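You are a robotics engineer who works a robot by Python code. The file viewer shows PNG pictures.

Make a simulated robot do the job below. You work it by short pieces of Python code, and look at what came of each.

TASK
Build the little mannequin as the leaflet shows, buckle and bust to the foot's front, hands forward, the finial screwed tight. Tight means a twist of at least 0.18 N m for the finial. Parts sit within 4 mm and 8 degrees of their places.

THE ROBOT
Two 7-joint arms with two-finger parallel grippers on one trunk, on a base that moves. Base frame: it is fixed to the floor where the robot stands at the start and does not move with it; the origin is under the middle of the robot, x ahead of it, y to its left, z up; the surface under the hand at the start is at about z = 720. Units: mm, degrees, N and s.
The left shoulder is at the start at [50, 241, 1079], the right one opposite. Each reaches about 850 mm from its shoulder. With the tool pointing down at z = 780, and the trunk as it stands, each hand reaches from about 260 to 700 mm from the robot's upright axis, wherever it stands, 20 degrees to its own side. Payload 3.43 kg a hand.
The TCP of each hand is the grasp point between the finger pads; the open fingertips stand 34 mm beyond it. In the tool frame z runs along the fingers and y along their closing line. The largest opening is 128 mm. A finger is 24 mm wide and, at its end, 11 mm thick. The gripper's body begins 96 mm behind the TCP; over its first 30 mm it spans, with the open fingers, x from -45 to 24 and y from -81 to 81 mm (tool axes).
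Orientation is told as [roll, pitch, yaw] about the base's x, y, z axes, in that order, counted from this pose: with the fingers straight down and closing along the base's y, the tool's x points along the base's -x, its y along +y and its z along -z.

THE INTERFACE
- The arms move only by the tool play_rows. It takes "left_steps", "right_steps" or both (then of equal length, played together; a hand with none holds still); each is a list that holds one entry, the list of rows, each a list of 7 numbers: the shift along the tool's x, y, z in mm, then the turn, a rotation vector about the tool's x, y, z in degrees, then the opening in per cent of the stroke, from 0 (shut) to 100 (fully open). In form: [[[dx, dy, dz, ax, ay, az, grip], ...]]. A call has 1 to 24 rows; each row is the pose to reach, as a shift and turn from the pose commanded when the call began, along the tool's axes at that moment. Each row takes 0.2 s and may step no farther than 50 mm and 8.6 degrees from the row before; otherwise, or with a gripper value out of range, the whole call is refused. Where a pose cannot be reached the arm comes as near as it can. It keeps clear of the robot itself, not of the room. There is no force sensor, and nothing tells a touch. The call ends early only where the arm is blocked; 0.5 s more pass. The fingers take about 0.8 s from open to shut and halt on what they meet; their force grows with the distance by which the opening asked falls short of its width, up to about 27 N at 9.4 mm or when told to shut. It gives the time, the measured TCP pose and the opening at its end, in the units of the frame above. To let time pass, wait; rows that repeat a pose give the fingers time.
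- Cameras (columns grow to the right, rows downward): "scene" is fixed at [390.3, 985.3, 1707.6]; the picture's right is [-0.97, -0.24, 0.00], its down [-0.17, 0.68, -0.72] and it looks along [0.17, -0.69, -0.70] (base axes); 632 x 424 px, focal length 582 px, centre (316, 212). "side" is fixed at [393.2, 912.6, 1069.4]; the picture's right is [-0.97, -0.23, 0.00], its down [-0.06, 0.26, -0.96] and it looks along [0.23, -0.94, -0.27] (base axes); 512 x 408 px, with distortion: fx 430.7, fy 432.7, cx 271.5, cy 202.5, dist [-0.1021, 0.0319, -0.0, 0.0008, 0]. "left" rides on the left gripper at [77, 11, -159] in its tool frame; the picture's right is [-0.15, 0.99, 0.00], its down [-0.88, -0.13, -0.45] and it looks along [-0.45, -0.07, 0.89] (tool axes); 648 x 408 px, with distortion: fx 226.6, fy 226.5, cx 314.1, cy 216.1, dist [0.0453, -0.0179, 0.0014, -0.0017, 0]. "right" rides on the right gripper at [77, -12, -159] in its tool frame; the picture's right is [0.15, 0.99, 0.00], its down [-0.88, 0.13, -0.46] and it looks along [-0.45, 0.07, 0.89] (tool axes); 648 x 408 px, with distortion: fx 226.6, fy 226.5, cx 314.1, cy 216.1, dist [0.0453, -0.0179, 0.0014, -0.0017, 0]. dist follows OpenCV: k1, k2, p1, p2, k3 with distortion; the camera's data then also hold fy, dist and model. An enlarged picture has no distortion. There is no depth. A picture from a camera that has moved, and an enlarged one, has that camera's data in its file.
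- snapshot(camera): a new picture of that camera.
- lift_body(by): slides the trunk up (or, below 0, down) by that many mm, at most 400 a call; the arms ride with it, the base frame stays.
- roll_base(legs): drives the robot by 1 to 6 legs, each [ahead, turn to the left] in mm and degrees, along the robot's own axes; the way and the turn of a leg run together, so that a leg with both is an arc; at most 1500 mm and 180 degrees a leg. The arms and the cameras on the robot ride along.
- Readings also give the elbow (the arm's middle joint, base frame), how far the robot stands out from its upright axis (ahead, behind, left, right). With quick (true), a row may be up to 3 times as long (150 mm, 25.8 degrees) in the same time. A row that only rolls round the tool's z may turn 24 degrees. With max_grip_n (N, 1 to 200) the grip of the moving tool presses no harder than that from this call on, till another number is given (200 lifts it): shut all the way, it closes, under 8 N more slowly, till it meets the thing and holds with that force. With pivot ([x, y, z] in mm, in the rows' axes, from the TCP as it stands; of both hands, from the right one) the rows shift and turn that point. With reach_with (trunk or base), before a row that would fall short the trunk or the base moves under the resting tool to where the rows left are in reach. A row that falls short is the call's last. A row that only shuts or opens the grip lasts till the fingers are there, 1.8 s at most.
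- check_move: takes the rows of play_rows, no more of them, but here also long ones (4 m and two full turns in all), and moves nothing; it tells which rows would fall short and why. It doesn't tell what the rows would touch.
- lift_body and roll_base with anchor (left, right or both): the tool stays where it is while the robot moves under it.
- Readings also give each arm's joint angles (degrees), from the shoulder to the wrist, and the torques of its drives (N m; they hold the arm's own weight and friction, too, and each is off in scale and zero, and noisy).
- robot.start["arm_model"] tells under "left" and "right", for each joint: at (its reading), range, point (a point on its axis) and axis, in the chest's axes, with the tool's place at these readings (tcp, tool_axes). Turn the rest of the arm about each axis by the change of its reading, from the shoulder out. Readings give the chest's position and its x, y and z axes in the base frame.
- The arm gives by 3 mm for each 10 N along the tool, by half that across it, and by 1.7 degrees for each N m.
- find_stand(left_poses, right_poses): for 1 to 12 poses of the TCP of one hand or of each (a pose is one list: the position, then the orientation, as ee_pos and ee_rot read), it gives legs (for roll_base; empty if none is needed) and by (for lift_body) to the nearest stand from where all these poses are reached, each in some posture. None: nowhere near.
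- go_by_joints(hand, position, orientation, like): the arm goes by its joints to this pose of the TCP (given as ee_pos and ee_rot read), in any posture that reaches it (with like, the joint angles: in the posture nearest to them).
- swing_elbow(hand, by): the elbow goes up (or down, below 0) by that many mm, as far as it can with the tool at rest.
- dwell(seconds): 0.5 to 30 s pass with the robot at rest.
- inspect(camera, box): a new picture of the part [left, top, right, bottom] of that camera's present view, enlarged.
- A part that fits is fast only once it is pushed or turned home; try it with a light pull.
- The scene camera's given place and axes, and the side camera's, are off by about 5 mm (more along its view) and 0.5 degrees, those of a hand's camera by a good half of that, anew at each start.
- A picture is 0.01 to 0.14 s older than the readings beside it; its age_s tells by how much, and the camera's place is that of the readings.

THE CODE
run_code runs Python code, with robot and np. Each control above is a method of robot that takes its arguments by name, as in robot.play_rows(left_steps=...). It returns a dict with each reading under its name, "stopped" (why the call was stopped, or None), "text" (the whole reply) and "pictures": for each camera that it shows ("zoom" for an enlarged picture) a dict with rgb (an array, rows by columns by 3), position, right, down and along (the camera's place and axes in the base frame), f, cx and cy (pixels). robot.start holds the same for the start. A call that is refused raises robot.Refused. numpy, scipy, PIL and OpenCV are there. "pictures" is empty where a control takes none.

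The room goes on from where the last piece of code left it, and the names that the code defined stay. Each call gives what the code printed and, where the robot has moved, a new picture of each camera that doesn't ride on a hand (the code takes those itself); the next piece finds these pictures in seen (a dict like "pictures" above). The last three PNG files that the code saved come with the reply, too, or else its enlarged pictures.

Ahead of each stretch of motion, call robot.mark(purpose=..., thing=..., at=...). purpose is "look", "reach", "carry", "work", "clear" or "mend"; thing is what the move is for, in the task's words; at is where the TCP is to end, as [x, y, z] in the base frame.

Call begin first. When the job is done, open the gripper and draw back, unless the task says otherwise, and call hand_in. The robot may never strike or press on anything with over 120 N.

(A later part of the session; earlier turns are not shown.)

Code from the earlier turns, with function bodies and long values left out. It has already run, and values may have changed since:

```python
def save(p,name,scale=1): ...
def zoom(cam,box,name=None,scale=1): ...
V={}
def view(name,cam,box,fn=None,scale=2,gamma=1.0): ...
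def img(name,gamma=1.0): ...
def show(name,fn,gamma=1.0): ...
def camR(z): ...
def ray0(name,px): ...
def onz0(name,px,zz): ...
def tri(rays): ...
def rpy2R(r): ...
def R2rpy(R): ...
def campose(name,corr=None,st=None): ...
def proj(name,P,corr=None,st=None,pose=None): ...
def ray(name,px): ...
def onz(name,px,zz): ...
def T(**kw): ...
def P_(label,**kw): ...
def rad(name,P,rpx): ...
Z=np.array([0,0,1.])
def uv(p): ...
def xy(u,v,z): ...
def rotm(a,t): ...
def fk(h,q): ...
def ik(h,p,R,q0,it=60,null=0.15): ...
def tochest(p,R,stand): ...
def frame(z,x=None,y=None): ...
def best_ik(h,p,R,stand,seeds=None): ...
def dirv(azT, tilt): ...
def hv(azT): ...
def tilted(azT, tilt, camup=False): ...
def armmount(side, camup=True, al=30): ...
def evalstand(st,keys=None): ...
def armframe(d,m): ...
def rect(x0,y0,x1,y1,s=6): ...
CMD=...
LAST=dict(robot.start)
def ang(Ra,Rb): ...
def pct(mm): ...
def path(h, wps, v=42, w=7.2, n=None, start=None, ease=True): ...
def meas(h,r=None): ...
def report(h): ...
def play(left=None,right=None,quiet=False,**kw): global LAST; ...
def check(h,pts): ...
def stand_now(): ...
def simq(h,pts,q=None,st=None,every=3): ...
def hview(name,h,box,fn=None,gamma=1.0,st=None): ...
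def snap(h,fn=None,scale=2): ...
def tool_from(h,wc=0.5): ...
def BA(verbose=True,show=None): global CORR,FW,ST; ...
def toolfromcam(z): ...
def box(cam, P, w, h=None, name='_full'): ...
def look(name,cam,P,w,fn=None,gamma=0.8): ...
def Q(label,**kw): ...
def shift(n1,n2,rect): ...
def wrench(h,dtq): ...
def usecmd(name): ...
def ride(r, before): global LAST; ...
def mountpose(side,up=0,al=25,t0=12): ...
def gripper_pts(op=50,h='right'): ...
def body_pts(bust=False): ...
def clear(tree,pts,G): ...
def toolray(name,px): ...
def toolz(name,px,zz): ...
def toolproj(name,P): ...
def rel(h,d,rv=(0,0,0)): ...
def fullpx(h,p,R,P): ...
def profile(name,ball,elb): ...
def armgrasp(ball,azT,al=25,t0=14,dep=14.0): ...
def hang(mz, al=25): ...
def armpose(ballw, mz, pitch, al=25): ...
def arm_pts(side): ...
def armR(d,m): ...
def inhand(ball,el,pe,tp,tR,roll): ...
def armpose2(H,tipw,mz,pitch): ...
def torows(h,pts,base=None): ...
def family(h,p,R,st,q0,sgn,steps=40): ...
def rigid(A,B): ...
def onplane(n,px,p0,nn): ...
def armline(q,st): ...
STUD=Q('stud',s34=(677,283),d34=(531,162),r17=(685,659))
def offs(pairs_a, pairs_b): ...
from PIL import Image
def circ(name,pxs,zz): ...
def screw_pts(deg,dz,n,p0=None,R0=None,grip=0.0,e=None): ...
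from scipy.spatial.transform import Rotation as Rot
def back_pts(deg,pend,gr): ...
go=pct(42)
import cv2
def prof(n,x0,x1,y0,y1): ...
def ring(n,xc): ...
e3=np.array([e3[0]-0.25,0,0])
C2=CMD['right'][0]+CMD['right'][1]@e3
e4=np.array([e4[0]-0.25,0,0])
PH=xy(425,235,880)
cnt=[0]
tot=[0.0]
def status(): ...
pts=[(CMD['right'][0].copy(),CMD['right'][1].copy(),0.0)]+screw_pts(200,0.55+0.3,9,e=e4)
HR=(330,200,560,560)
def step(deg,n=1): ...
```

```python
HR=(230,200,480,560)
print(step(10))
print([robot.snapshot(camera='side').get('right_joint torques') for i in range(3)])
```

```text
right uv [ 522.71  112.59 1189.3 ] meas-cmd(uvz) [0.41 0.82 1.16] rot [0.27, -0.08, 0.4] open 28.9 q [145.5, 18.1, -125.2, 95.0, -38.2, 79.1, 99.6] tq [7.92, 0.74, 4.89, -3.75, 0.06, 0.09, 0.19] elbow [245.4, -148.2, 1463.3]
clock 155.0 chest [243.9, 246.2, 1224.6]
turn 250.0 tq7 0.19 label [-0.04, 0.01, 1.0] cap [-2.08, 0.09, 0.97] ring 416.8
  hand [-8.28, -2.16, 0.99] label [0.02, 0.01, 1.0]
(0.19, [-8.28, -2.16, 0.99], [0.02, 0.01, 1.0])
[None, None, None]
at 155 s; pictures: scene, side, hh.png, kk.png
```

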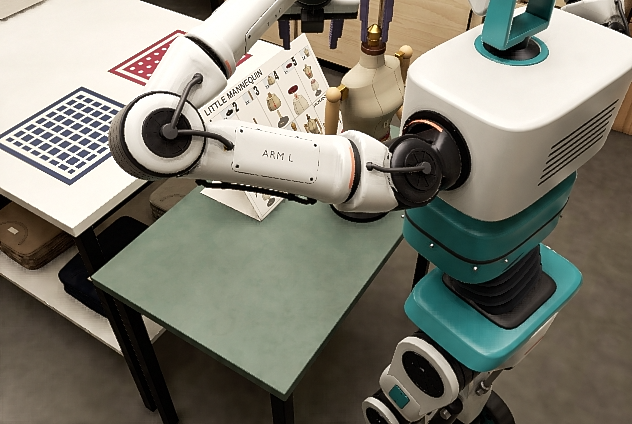

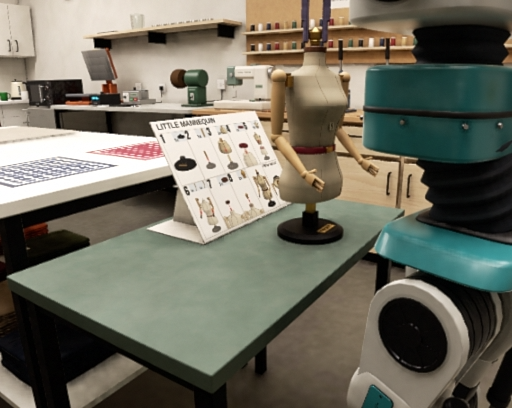

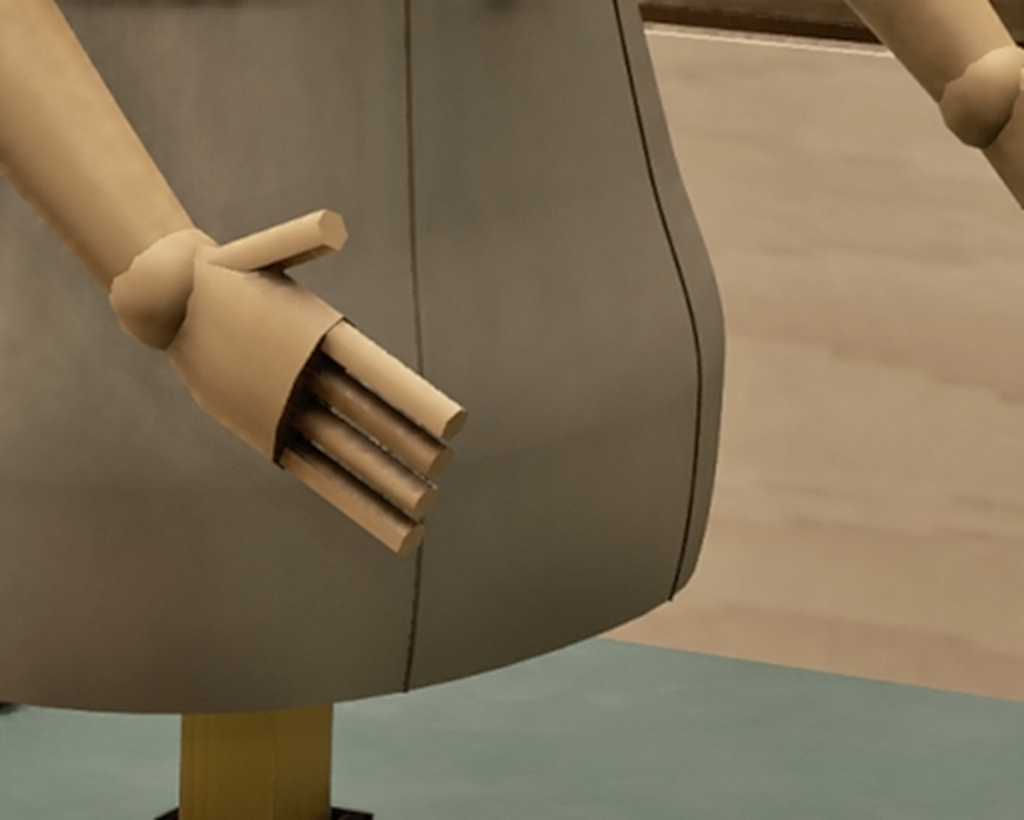

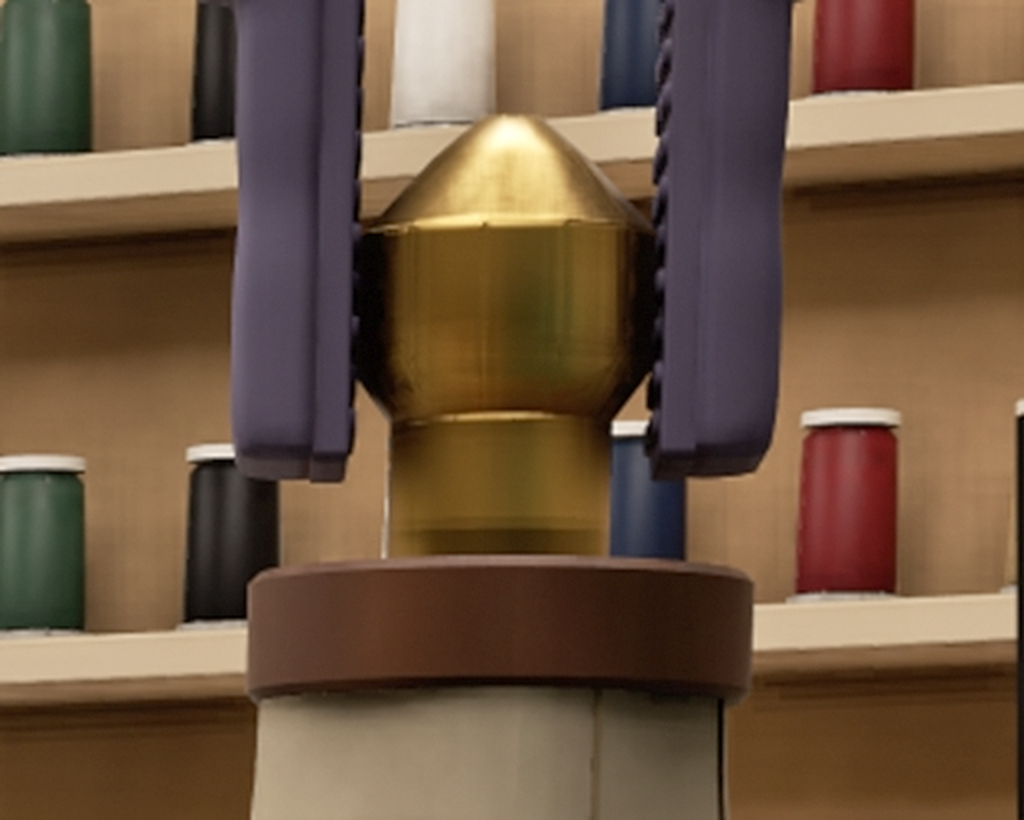

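```python
print(step(5))
hview('m1','right',[280,150,340,230],'m1.png')
snap('right','rt.png')
look('m2','side',xy(523.9,114.3,785),35,'m2.png')
```

```text
right uv [ 522.52  112.84 1189.1 ] meas-cmd(uvz) [0.34 1.13 0.97] rot [0.18, 0.08, 0.5] open 29.0 q [146.2, 17.5, -126.2, 95.0, -37.3, 78.7, 103.9] tq [7.33, 0.53, 3.97, -3.41, 0.11, 0.15, 0.13] elbow [246.7, -145.3, 1466.1]
clock 155.6 chest [244.1, 246.5, 1224.6]
turn 255.0 tq7 0.13 label [-0.04, 0.02, 1.0] cap [-2.25, 0.16, 0.97] ring 416.9
  hand [1.36, 0.61, 0.99] label [-0.01, 0.01, 1.0]
(0.13, [1.36, 0.61, 0.99], [-0.01, 0.01, 1.0])
at 156 s; pictures: scene, side, m1.png, rt.png, m2.png
```

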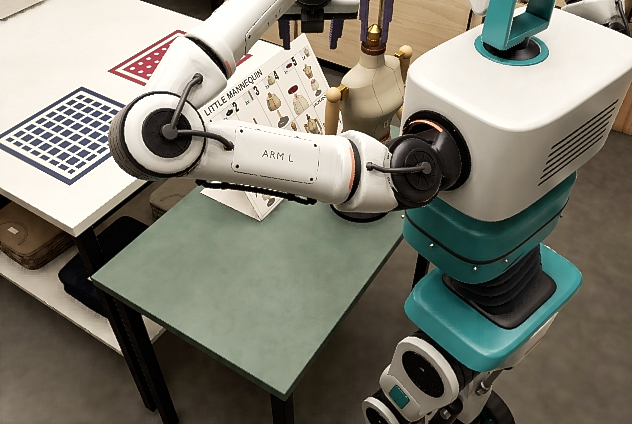

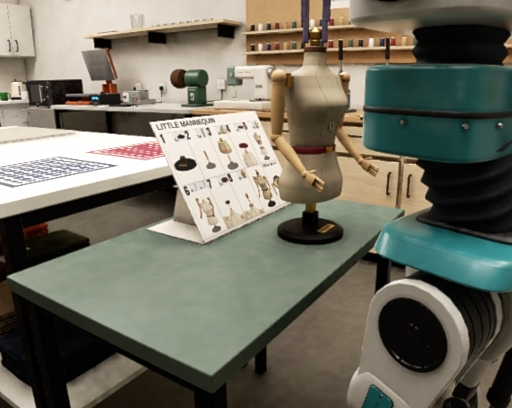

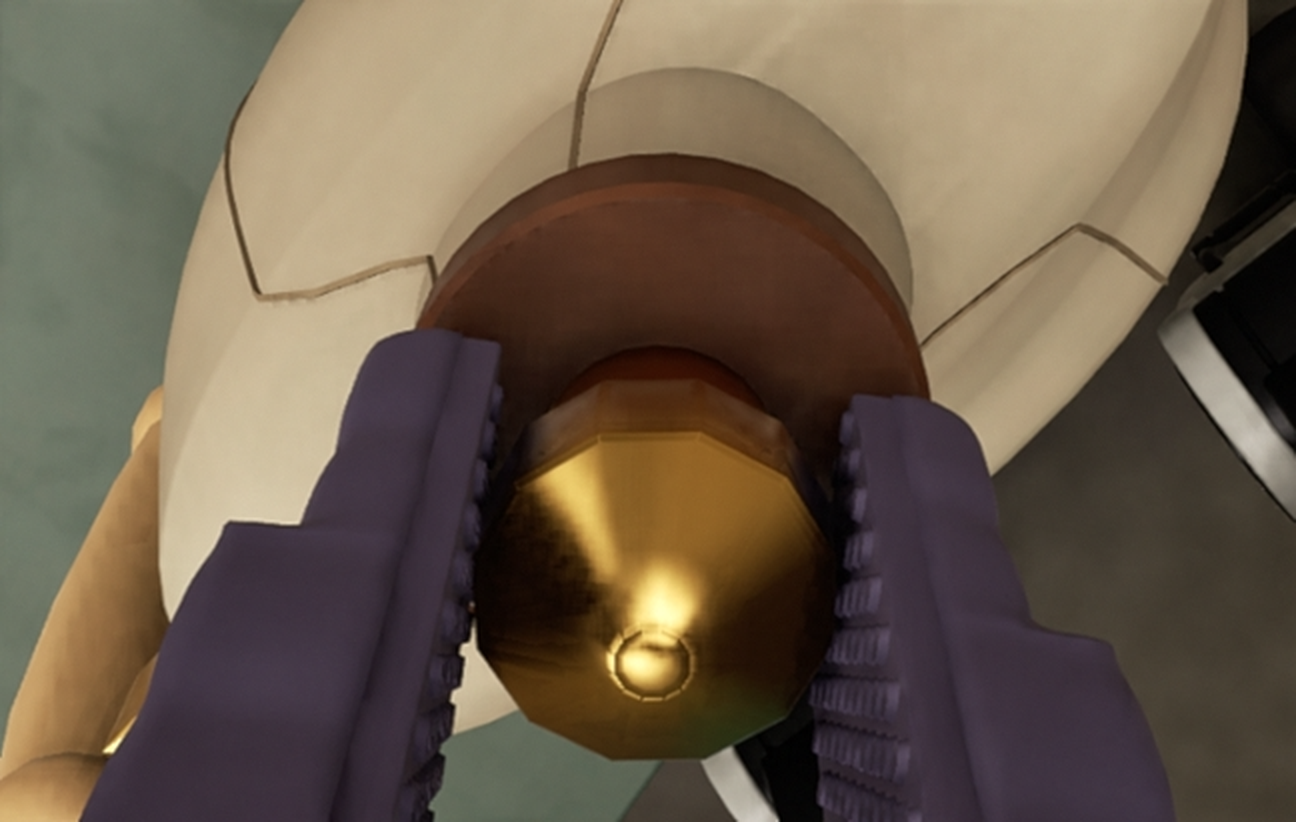

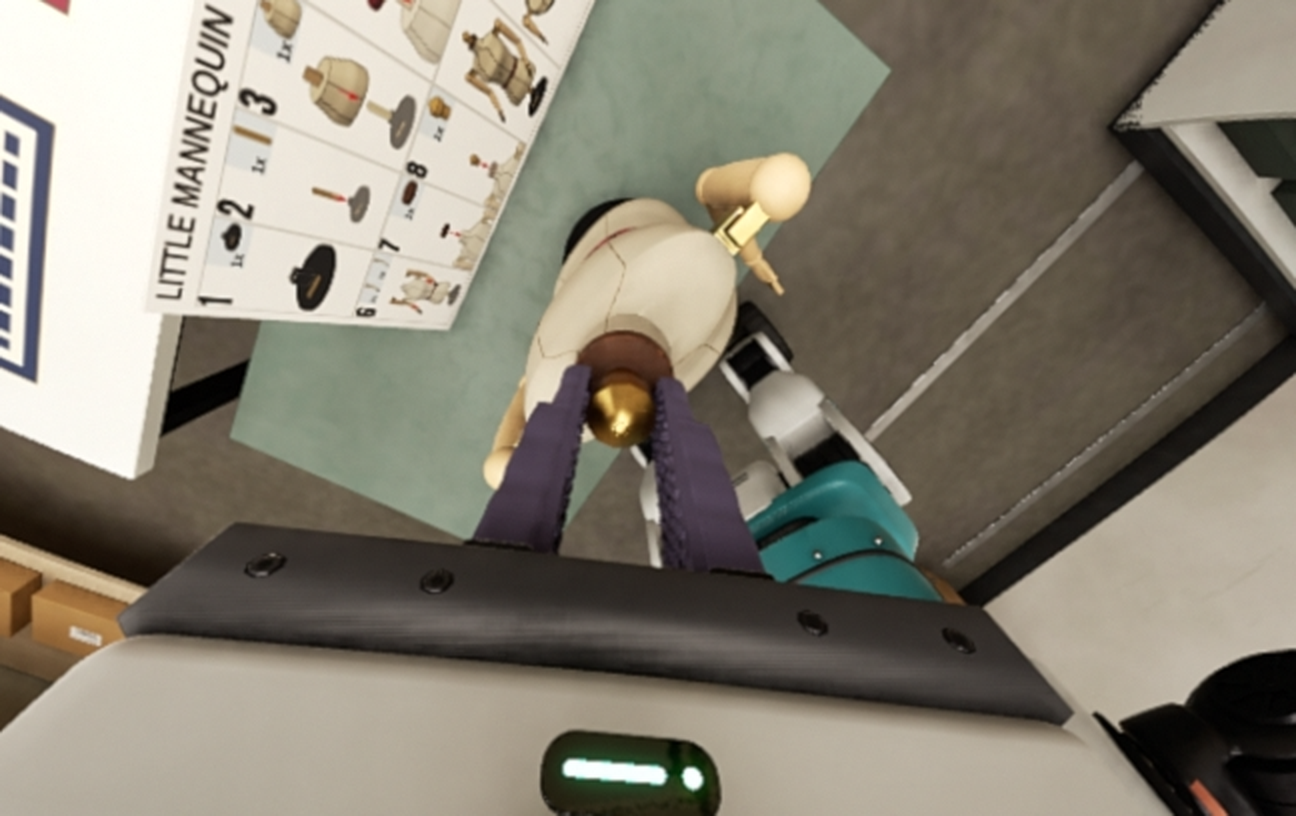

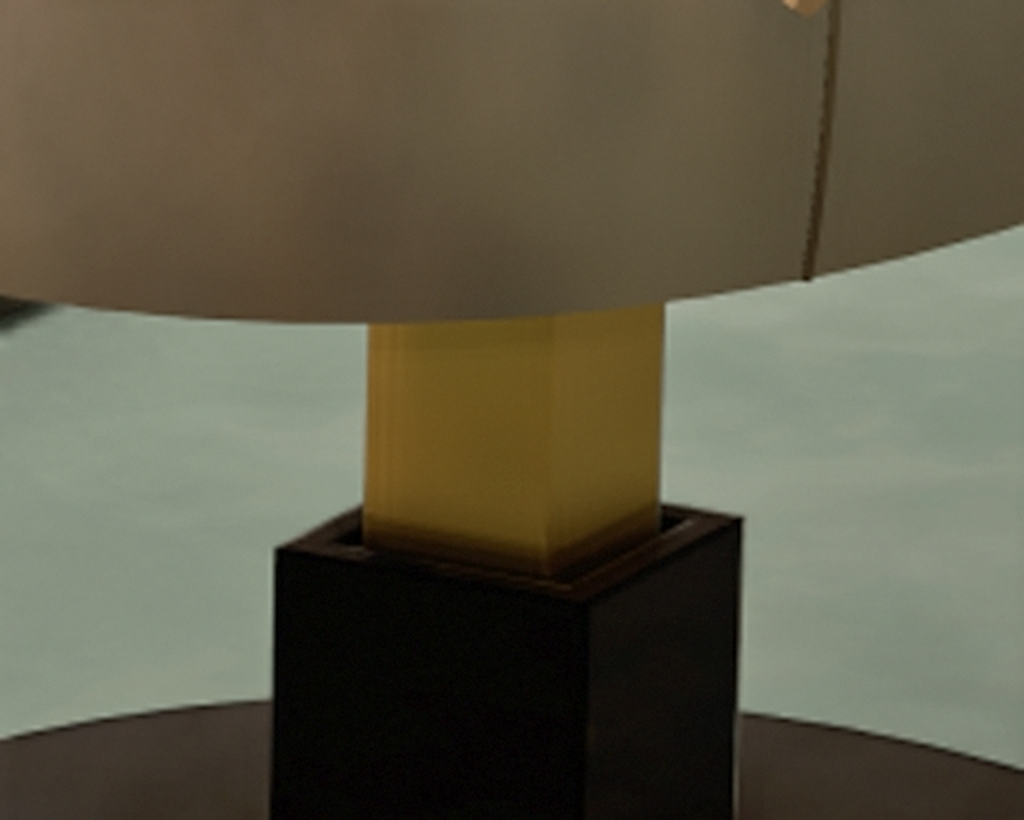

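```python
ims=[cv2.resize(V['kk%d'%k]['rgb'],None,fx=2,fy=2,interpolation=cv2.INTER_CUBIC)[190:330,340:680] for k in (1,2,3,4,5)]
big=np.vstack([cv2.resize(i,None,fx=2,fy=1.2,interpolation=cv2.INTER_CUBIC) for i in ims]); Image.fromarray(big).save('cmp.png')
def facet_angle(name,pxs,zz=12.5):
    P=np.array([toolz(name,p,zz)[:2] for p in pxs]); c,r,_=circ(name,pxs,zz)
    an=np.degrees(np.arctan2(*(P-c).T[::-1])); return c,r,(an%30)
print('k24',facet_angle('k24',[(528,471),(618,439),(718,450),(797,505),(828,594),(815,679),(756,744),(668,774),(575,765),(500,712),(461,633)]))
print('m1',facet_angle('m1',[(515,485),(600,432),(700,432),(790,477),(787,717),(706,758),(610,758),(527,719),(479,645)]))
for i in range(3):
    r=robot.dwell(seconds=0.5); print(r['clock'],r['right_joint torques'],r['right_ee_rot'],r['right_joint angles'][6],r['right_opening'])
```

```text
k24 (array([-1.47, -0.71]), np.float64(15.047030318804277), array([15.09, 14.09, 14.15, 13.73, 15.15, 14.94, 14.38, 14.51, 14.27, 14.28, 14.33]))
m1 (array([-0.37,  0.09]), np.float64(14.944538998153996), array([3.9 , 5.07, 5.01, 5.92, 5.98, 5.78, 6.79, 6.49, 6.24]))
156.1 [7.58, 1.04, 4.04, -3.23, 0.0, 0.07, 0.11] [-0.1, -0.2, 94.5] 104.1 28.9
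156.6 [7.38, 0.87, 4.0, -3.13, -0.01, 0.09, 0.08] [-0.1, -0.3, 94.3] 104.1 28.9
157.1 [7.53, 0.65, 4.1, -3.02, -0.01, 0.06, 0.08] [-0.1, -0.3, 94.3] 104.1 28.9
at 157 s; pictures: scene, side, cmp.png
```

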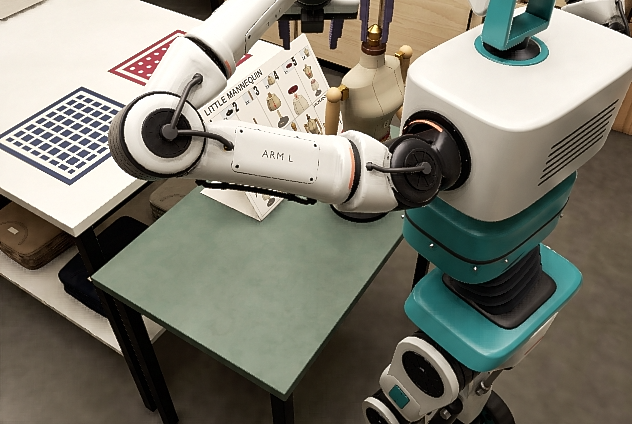

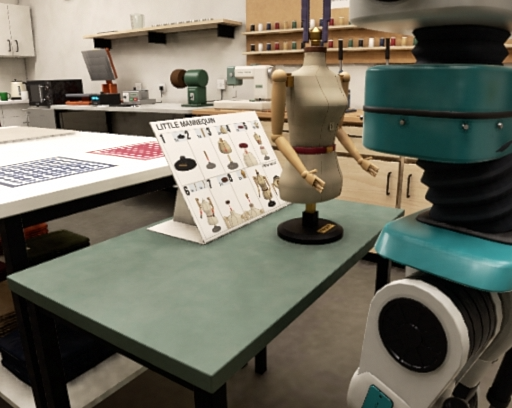

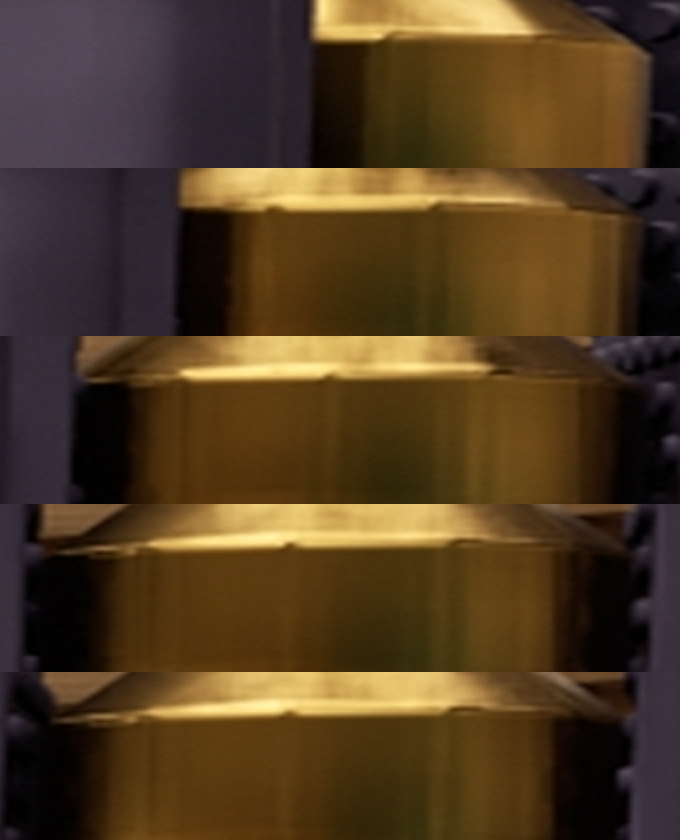

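```python
play(right=screw_pts(6,0.0,1,e=np.array([-0.5,0,0])),max_grip_n=200); tot[0]+=6
k=status()
hview('m3','right',[280,150,340,230],'m3.png')
ims=[cv2.resize(V['kk%d'%k]['rgb'],None,fx=2,fy=2,interpolation=cv2.INTER_CUBIC)[190:330,340:680] for k in (3,4,5,6)]
big=np.vstack([cv2.resize(i,None,fx=2,fy=1.2,interpolation=cv2.INTER_CUBIC) for i in ims]); Image.fromarray(big).save('cmp.png')
```

```text
right uv [ 521.92  112.74 1188.9 ] meas-cmd(uvz) [-0.21  1.05  0.77] rot [0.28, -0.23, 0.5] open 29.0 q [145.1, 18.6, -124.4, 95.3, -39.0, 79.4, 111.2] tq [7.59, 0.07, 3.88, -2.99, 0.07, -0.03, 0.1] elbow [244.4, -154.4, 1463.9]
clock 157.6 chest [244.0, 246.3, 1224.5]
turn 261.0 tq7 0.1 label [-0.07, 0.02, 1.0] cap [1.88, 0.19, 0.97] ring 417.0
at 158 s; pictures: scene, side, kk.png, m3.png, cmp.png
```

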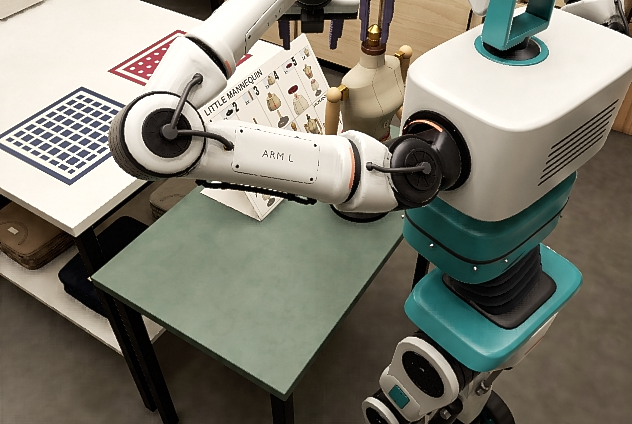

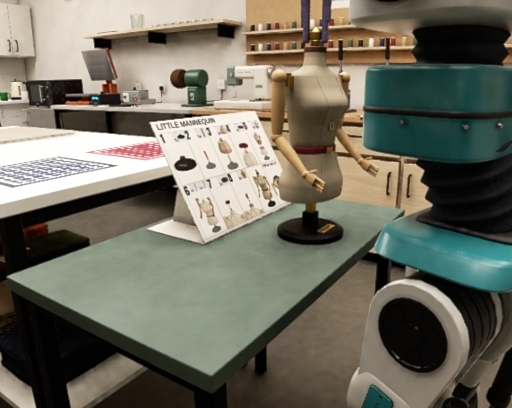

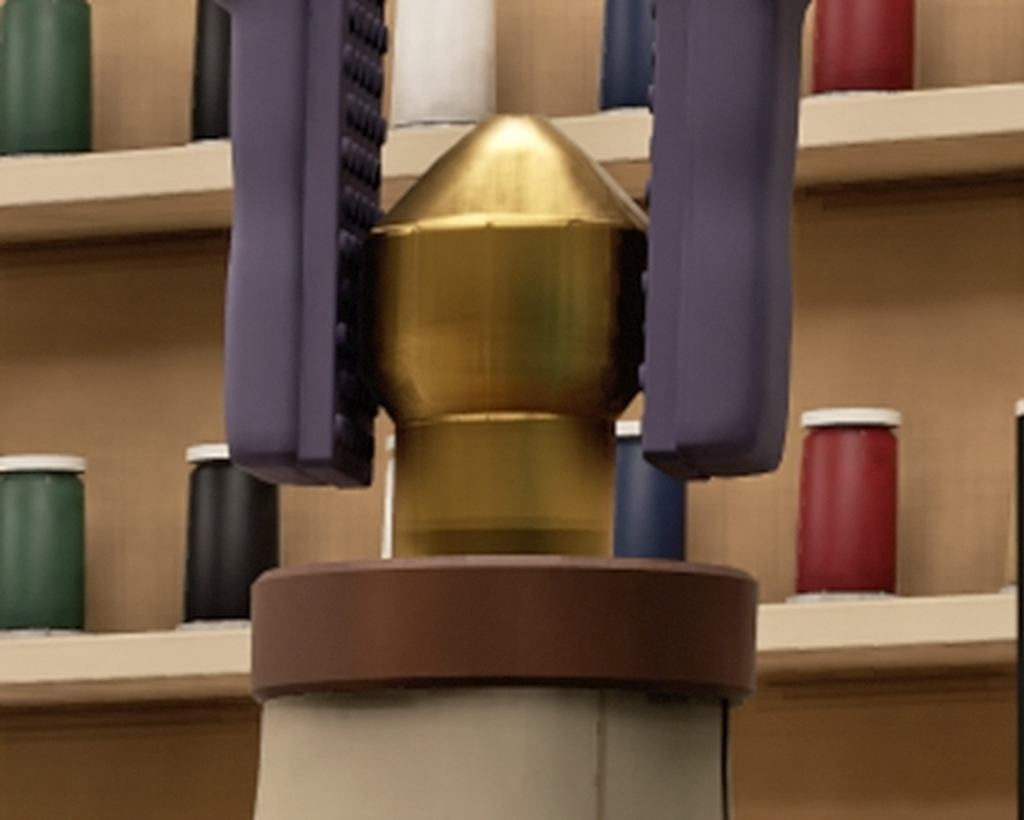

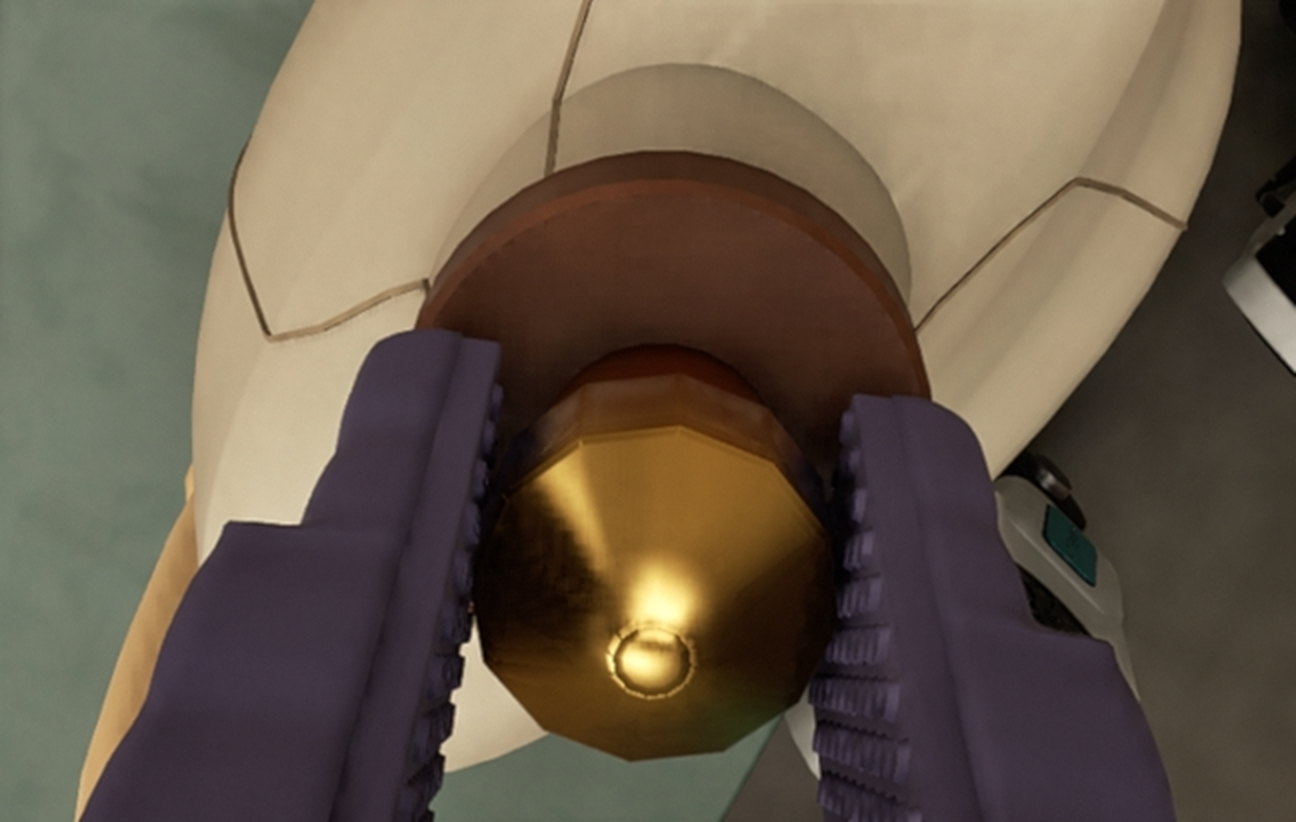

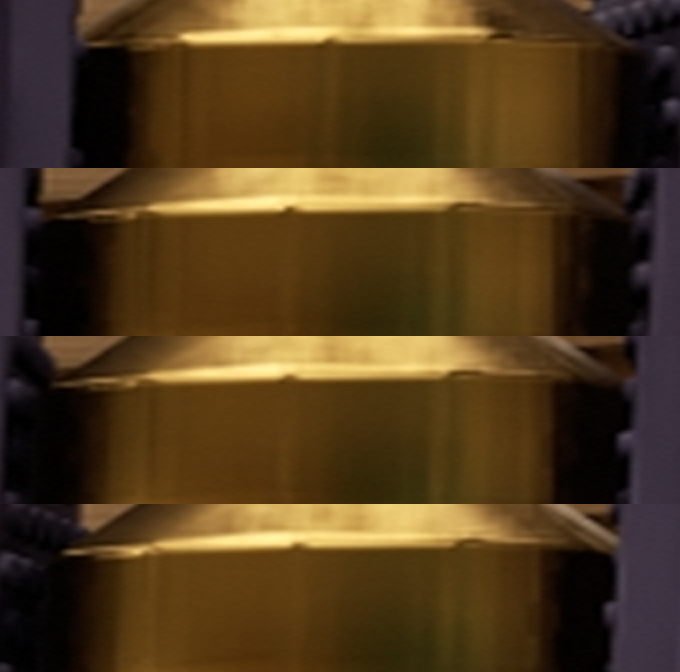

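```python
play(right=screw_pts(21,0.0,1,e=np.array([-0.2,0,0]))); tot[0]+=21
k=status()
hview('m4','right',[280,150,340,230],'m4.png')
ims=[cv2.resize(V['kk%d'%k]['rgb'],None,fx=2,fy=2,interpolation=cv2.INTER_CUBIC)[190:330,340:680] for k in (3,4,6,7)]
big=np.vstack([cv2.resize(i,None,fx=2,fy=1.2,interpolation=cv2.INTER_CUBIC) for i in ims]); Image.fromarray(big).save('cmp.png')
snap('right','rt.png')
```

```text
right uv [ 521.14  111.94 1188.6 ] meas-cmd(uvz) [-0.92  0.26  0.47] rot [0.0, 0.0, 0.3] open 29.0 q [145.6, 17.8, -125.4, 95.2, -38.2, 79.1, 132.0] tq [8.24, 1.78, 4.81, -3.18, -0.04, -0.08, 0.02] elbow [244.3, -150.6, 1466.1]
clock 158.2 chest [244.3, 246.3, 1225.1]
turn 282.0 tq7 0.02 label [-0.05, 0.02, 0.99] cap [-3.7, 0.17, 0.97] ring 417.1
at 158 s; pictures: scene, side, m4.png, cmp.png, rt.png
```

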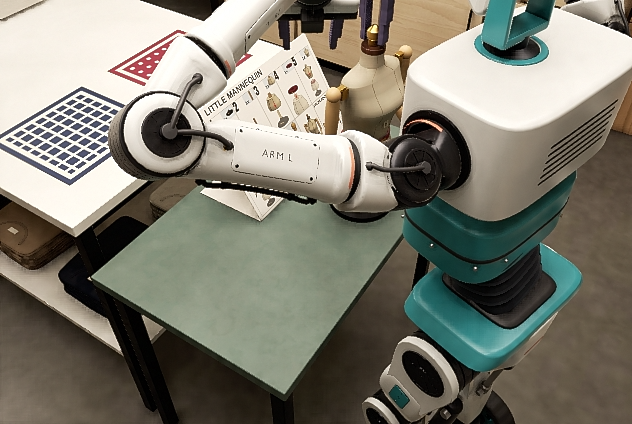

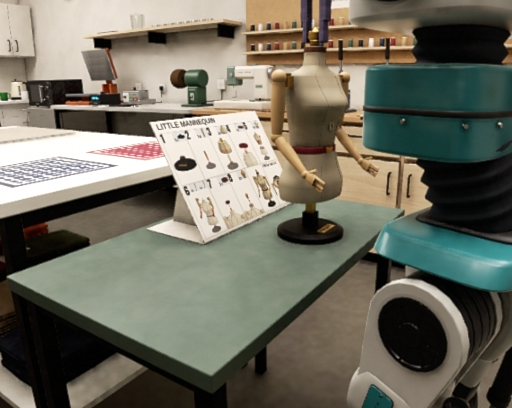

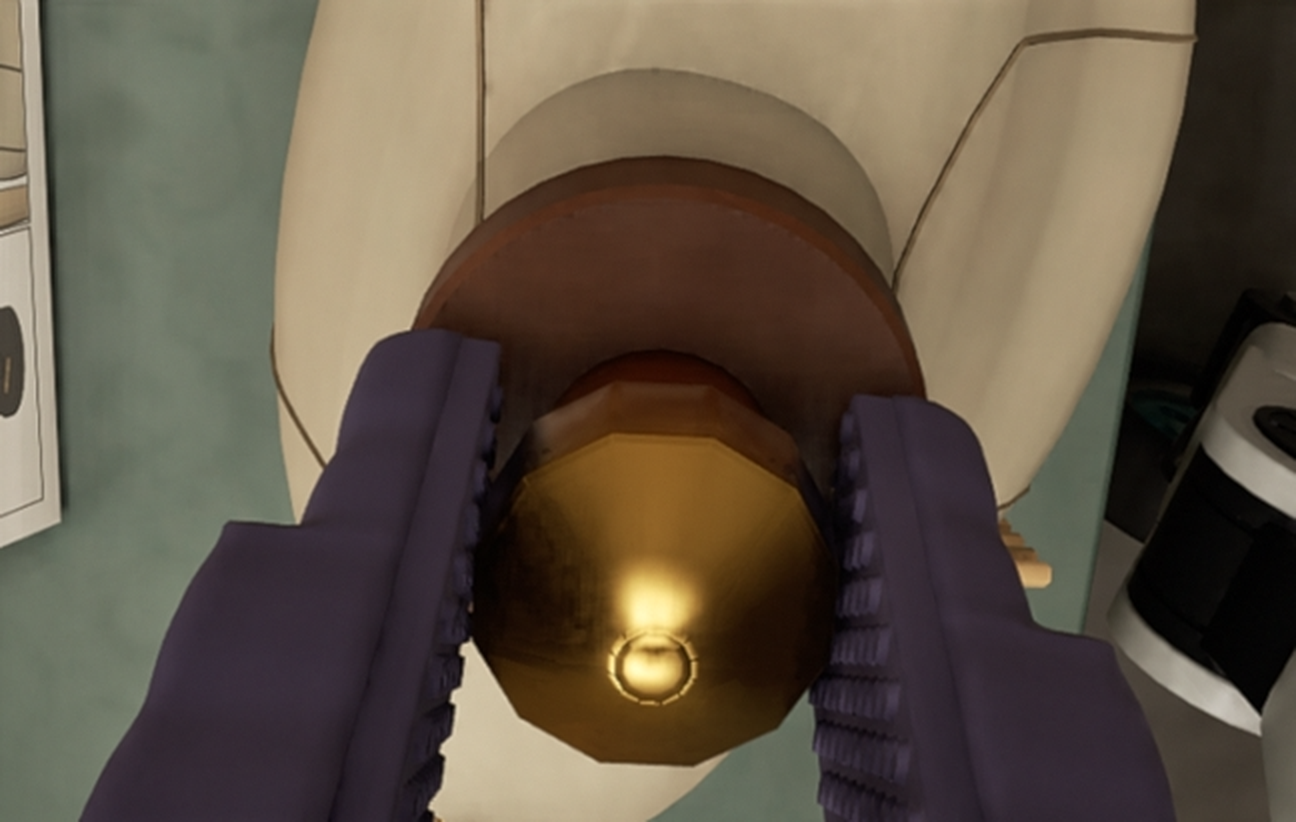

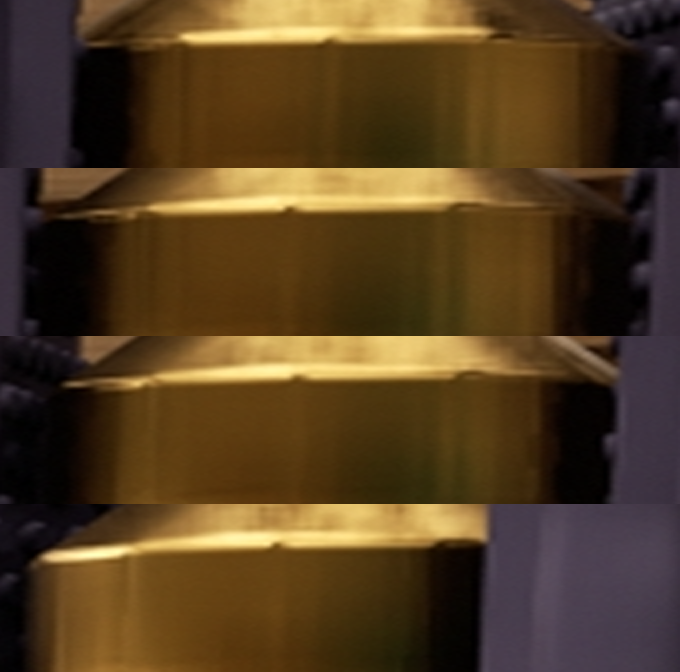

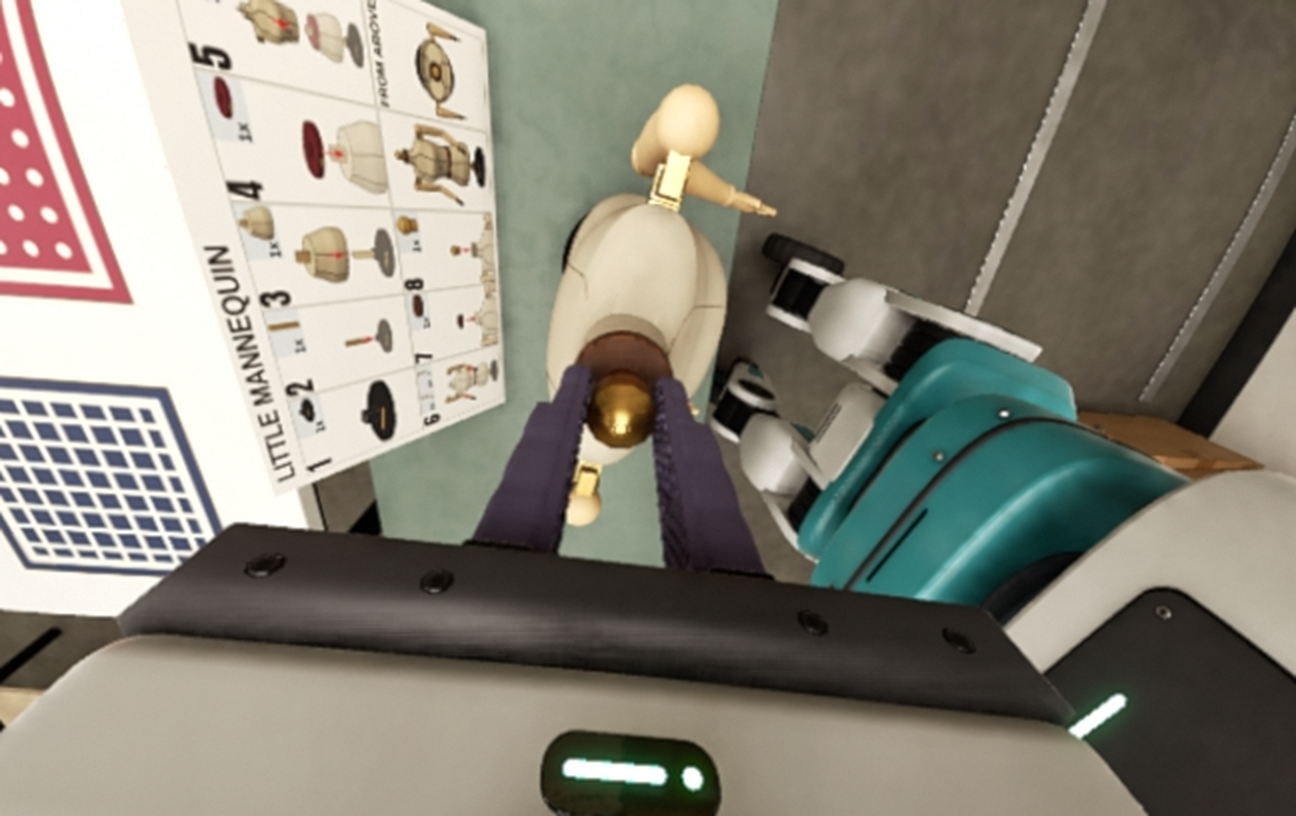

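```python
play(right=screw_pts(2.0,0.0,4,e=np.array([-0.5,0,0]))); tot[0]+=2
k=status()
r=robot.dwell(seconds=0.5); print(r['clock'],r['right_joint torques'],r['right_ee_rot'],r['right_joint angles'][6],r['right_opening'])
print('cmd yaw',Rot.from_matrix(CMD['right'][1]).as_euler('xyz',degrees=True)[2]+180)
ims=[cv2.resize(V['kk%d'%k]['rgb'],None,fx=2,fy=2,interpolation=cv2.INTER_CUBIC)[190:330,340:680] for k in (4,6,7,8)]
big=np.vstack([cv2.resize(i,None,fx=2,fy=1.2,interpolation=cv2.INTER_CUBIC) for i in ims]); Image.fromarray(big).save('cmp.png')
```

```text
right uv [ 521.29  112.1  1188.3 ] meas-cmd(uvz) [-0.74  0.42  0.17] rot [-0.02, -0.2, 0.6] open 28.9 q [146.0, 17.9, -125.7, 95.5, -38.0, 78.7, 133.4] tq [8.53, 0.99, 4.42, -3.53, 0.14, -0.04, 0.13] elbow [243.2, -149.5, 1466.7]
clock 159.2 chest [244.1, 246.3, 1225.1]
turn 284.0 tq7 0.13 label [-0.09, 0.01, 1.0] cap [0.29, 0.01, 0.98] ring 416.6
159.7 [8.16, 0.86, 4.91, -3.51, 0.01, 0.03, 0.1] [-0.1, 0.0, 65.6] 133.5 28.9
cmd yaw 65.10000000000002
at 160 s; pictures: scene, side, hh.png, kk.png, cmp.png
```

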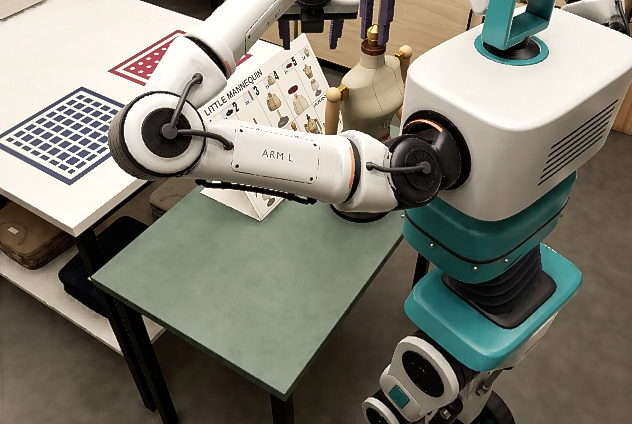

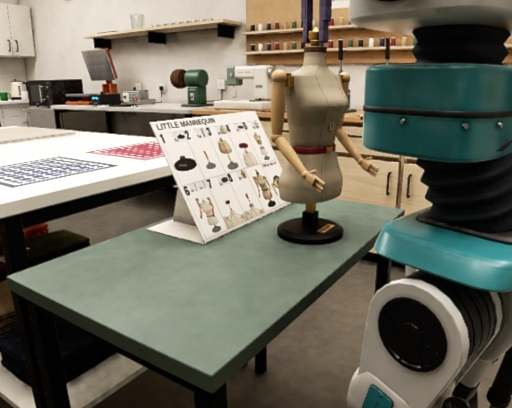

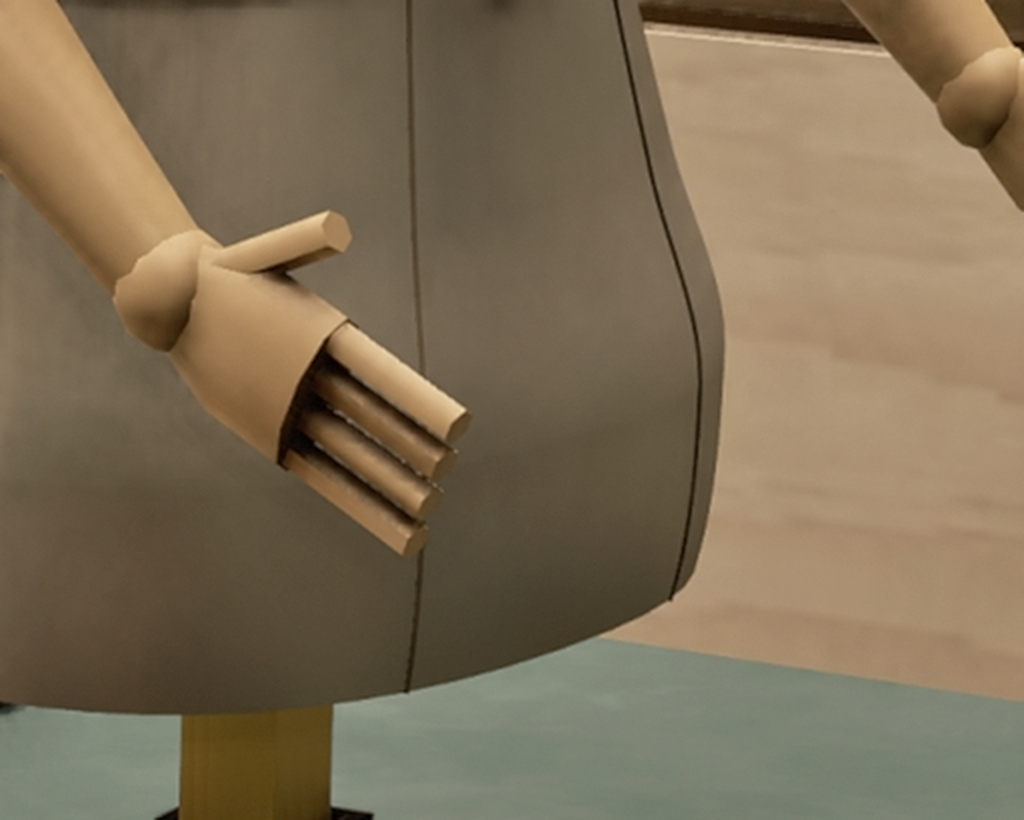

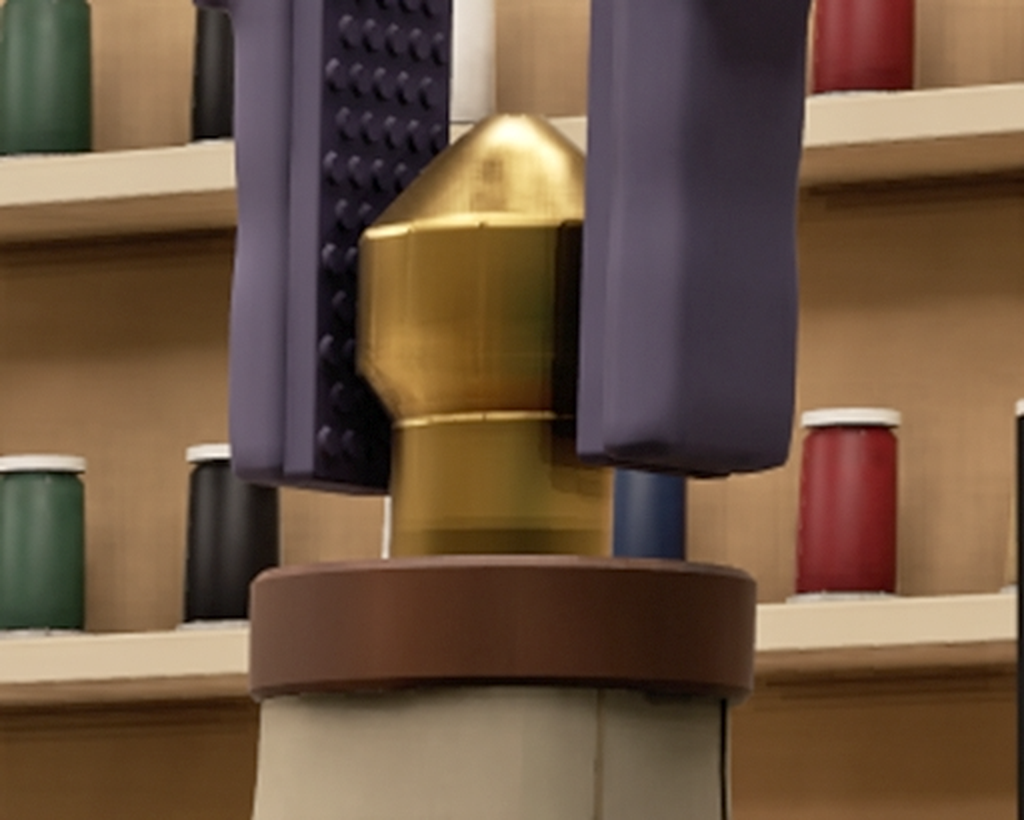

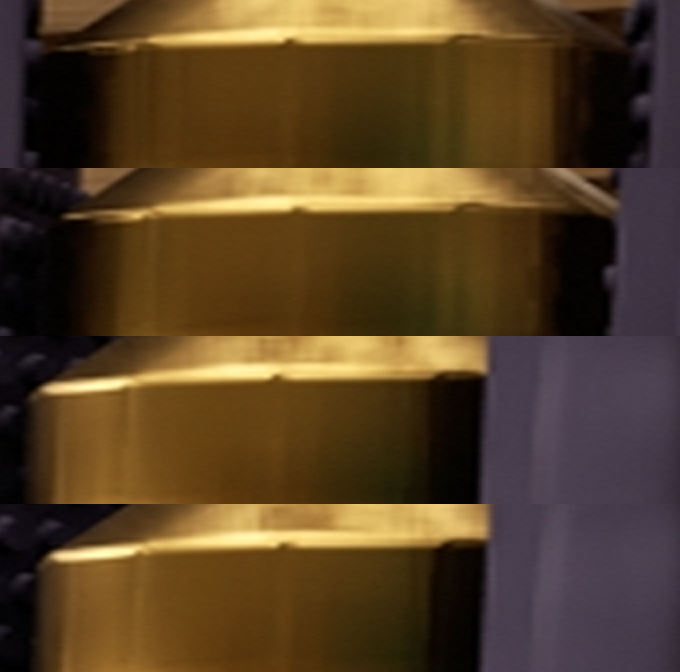

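```python
hview('n1','right',[290,30,400,130],'n1.png')
hview('n2','right',[265,210,325,275],'n2.png')
look('n3','side',xy(490,114,930),75,'n3.png')
```

```text
at 160 s; pictures: n1.png, n2.png, n3.png
```

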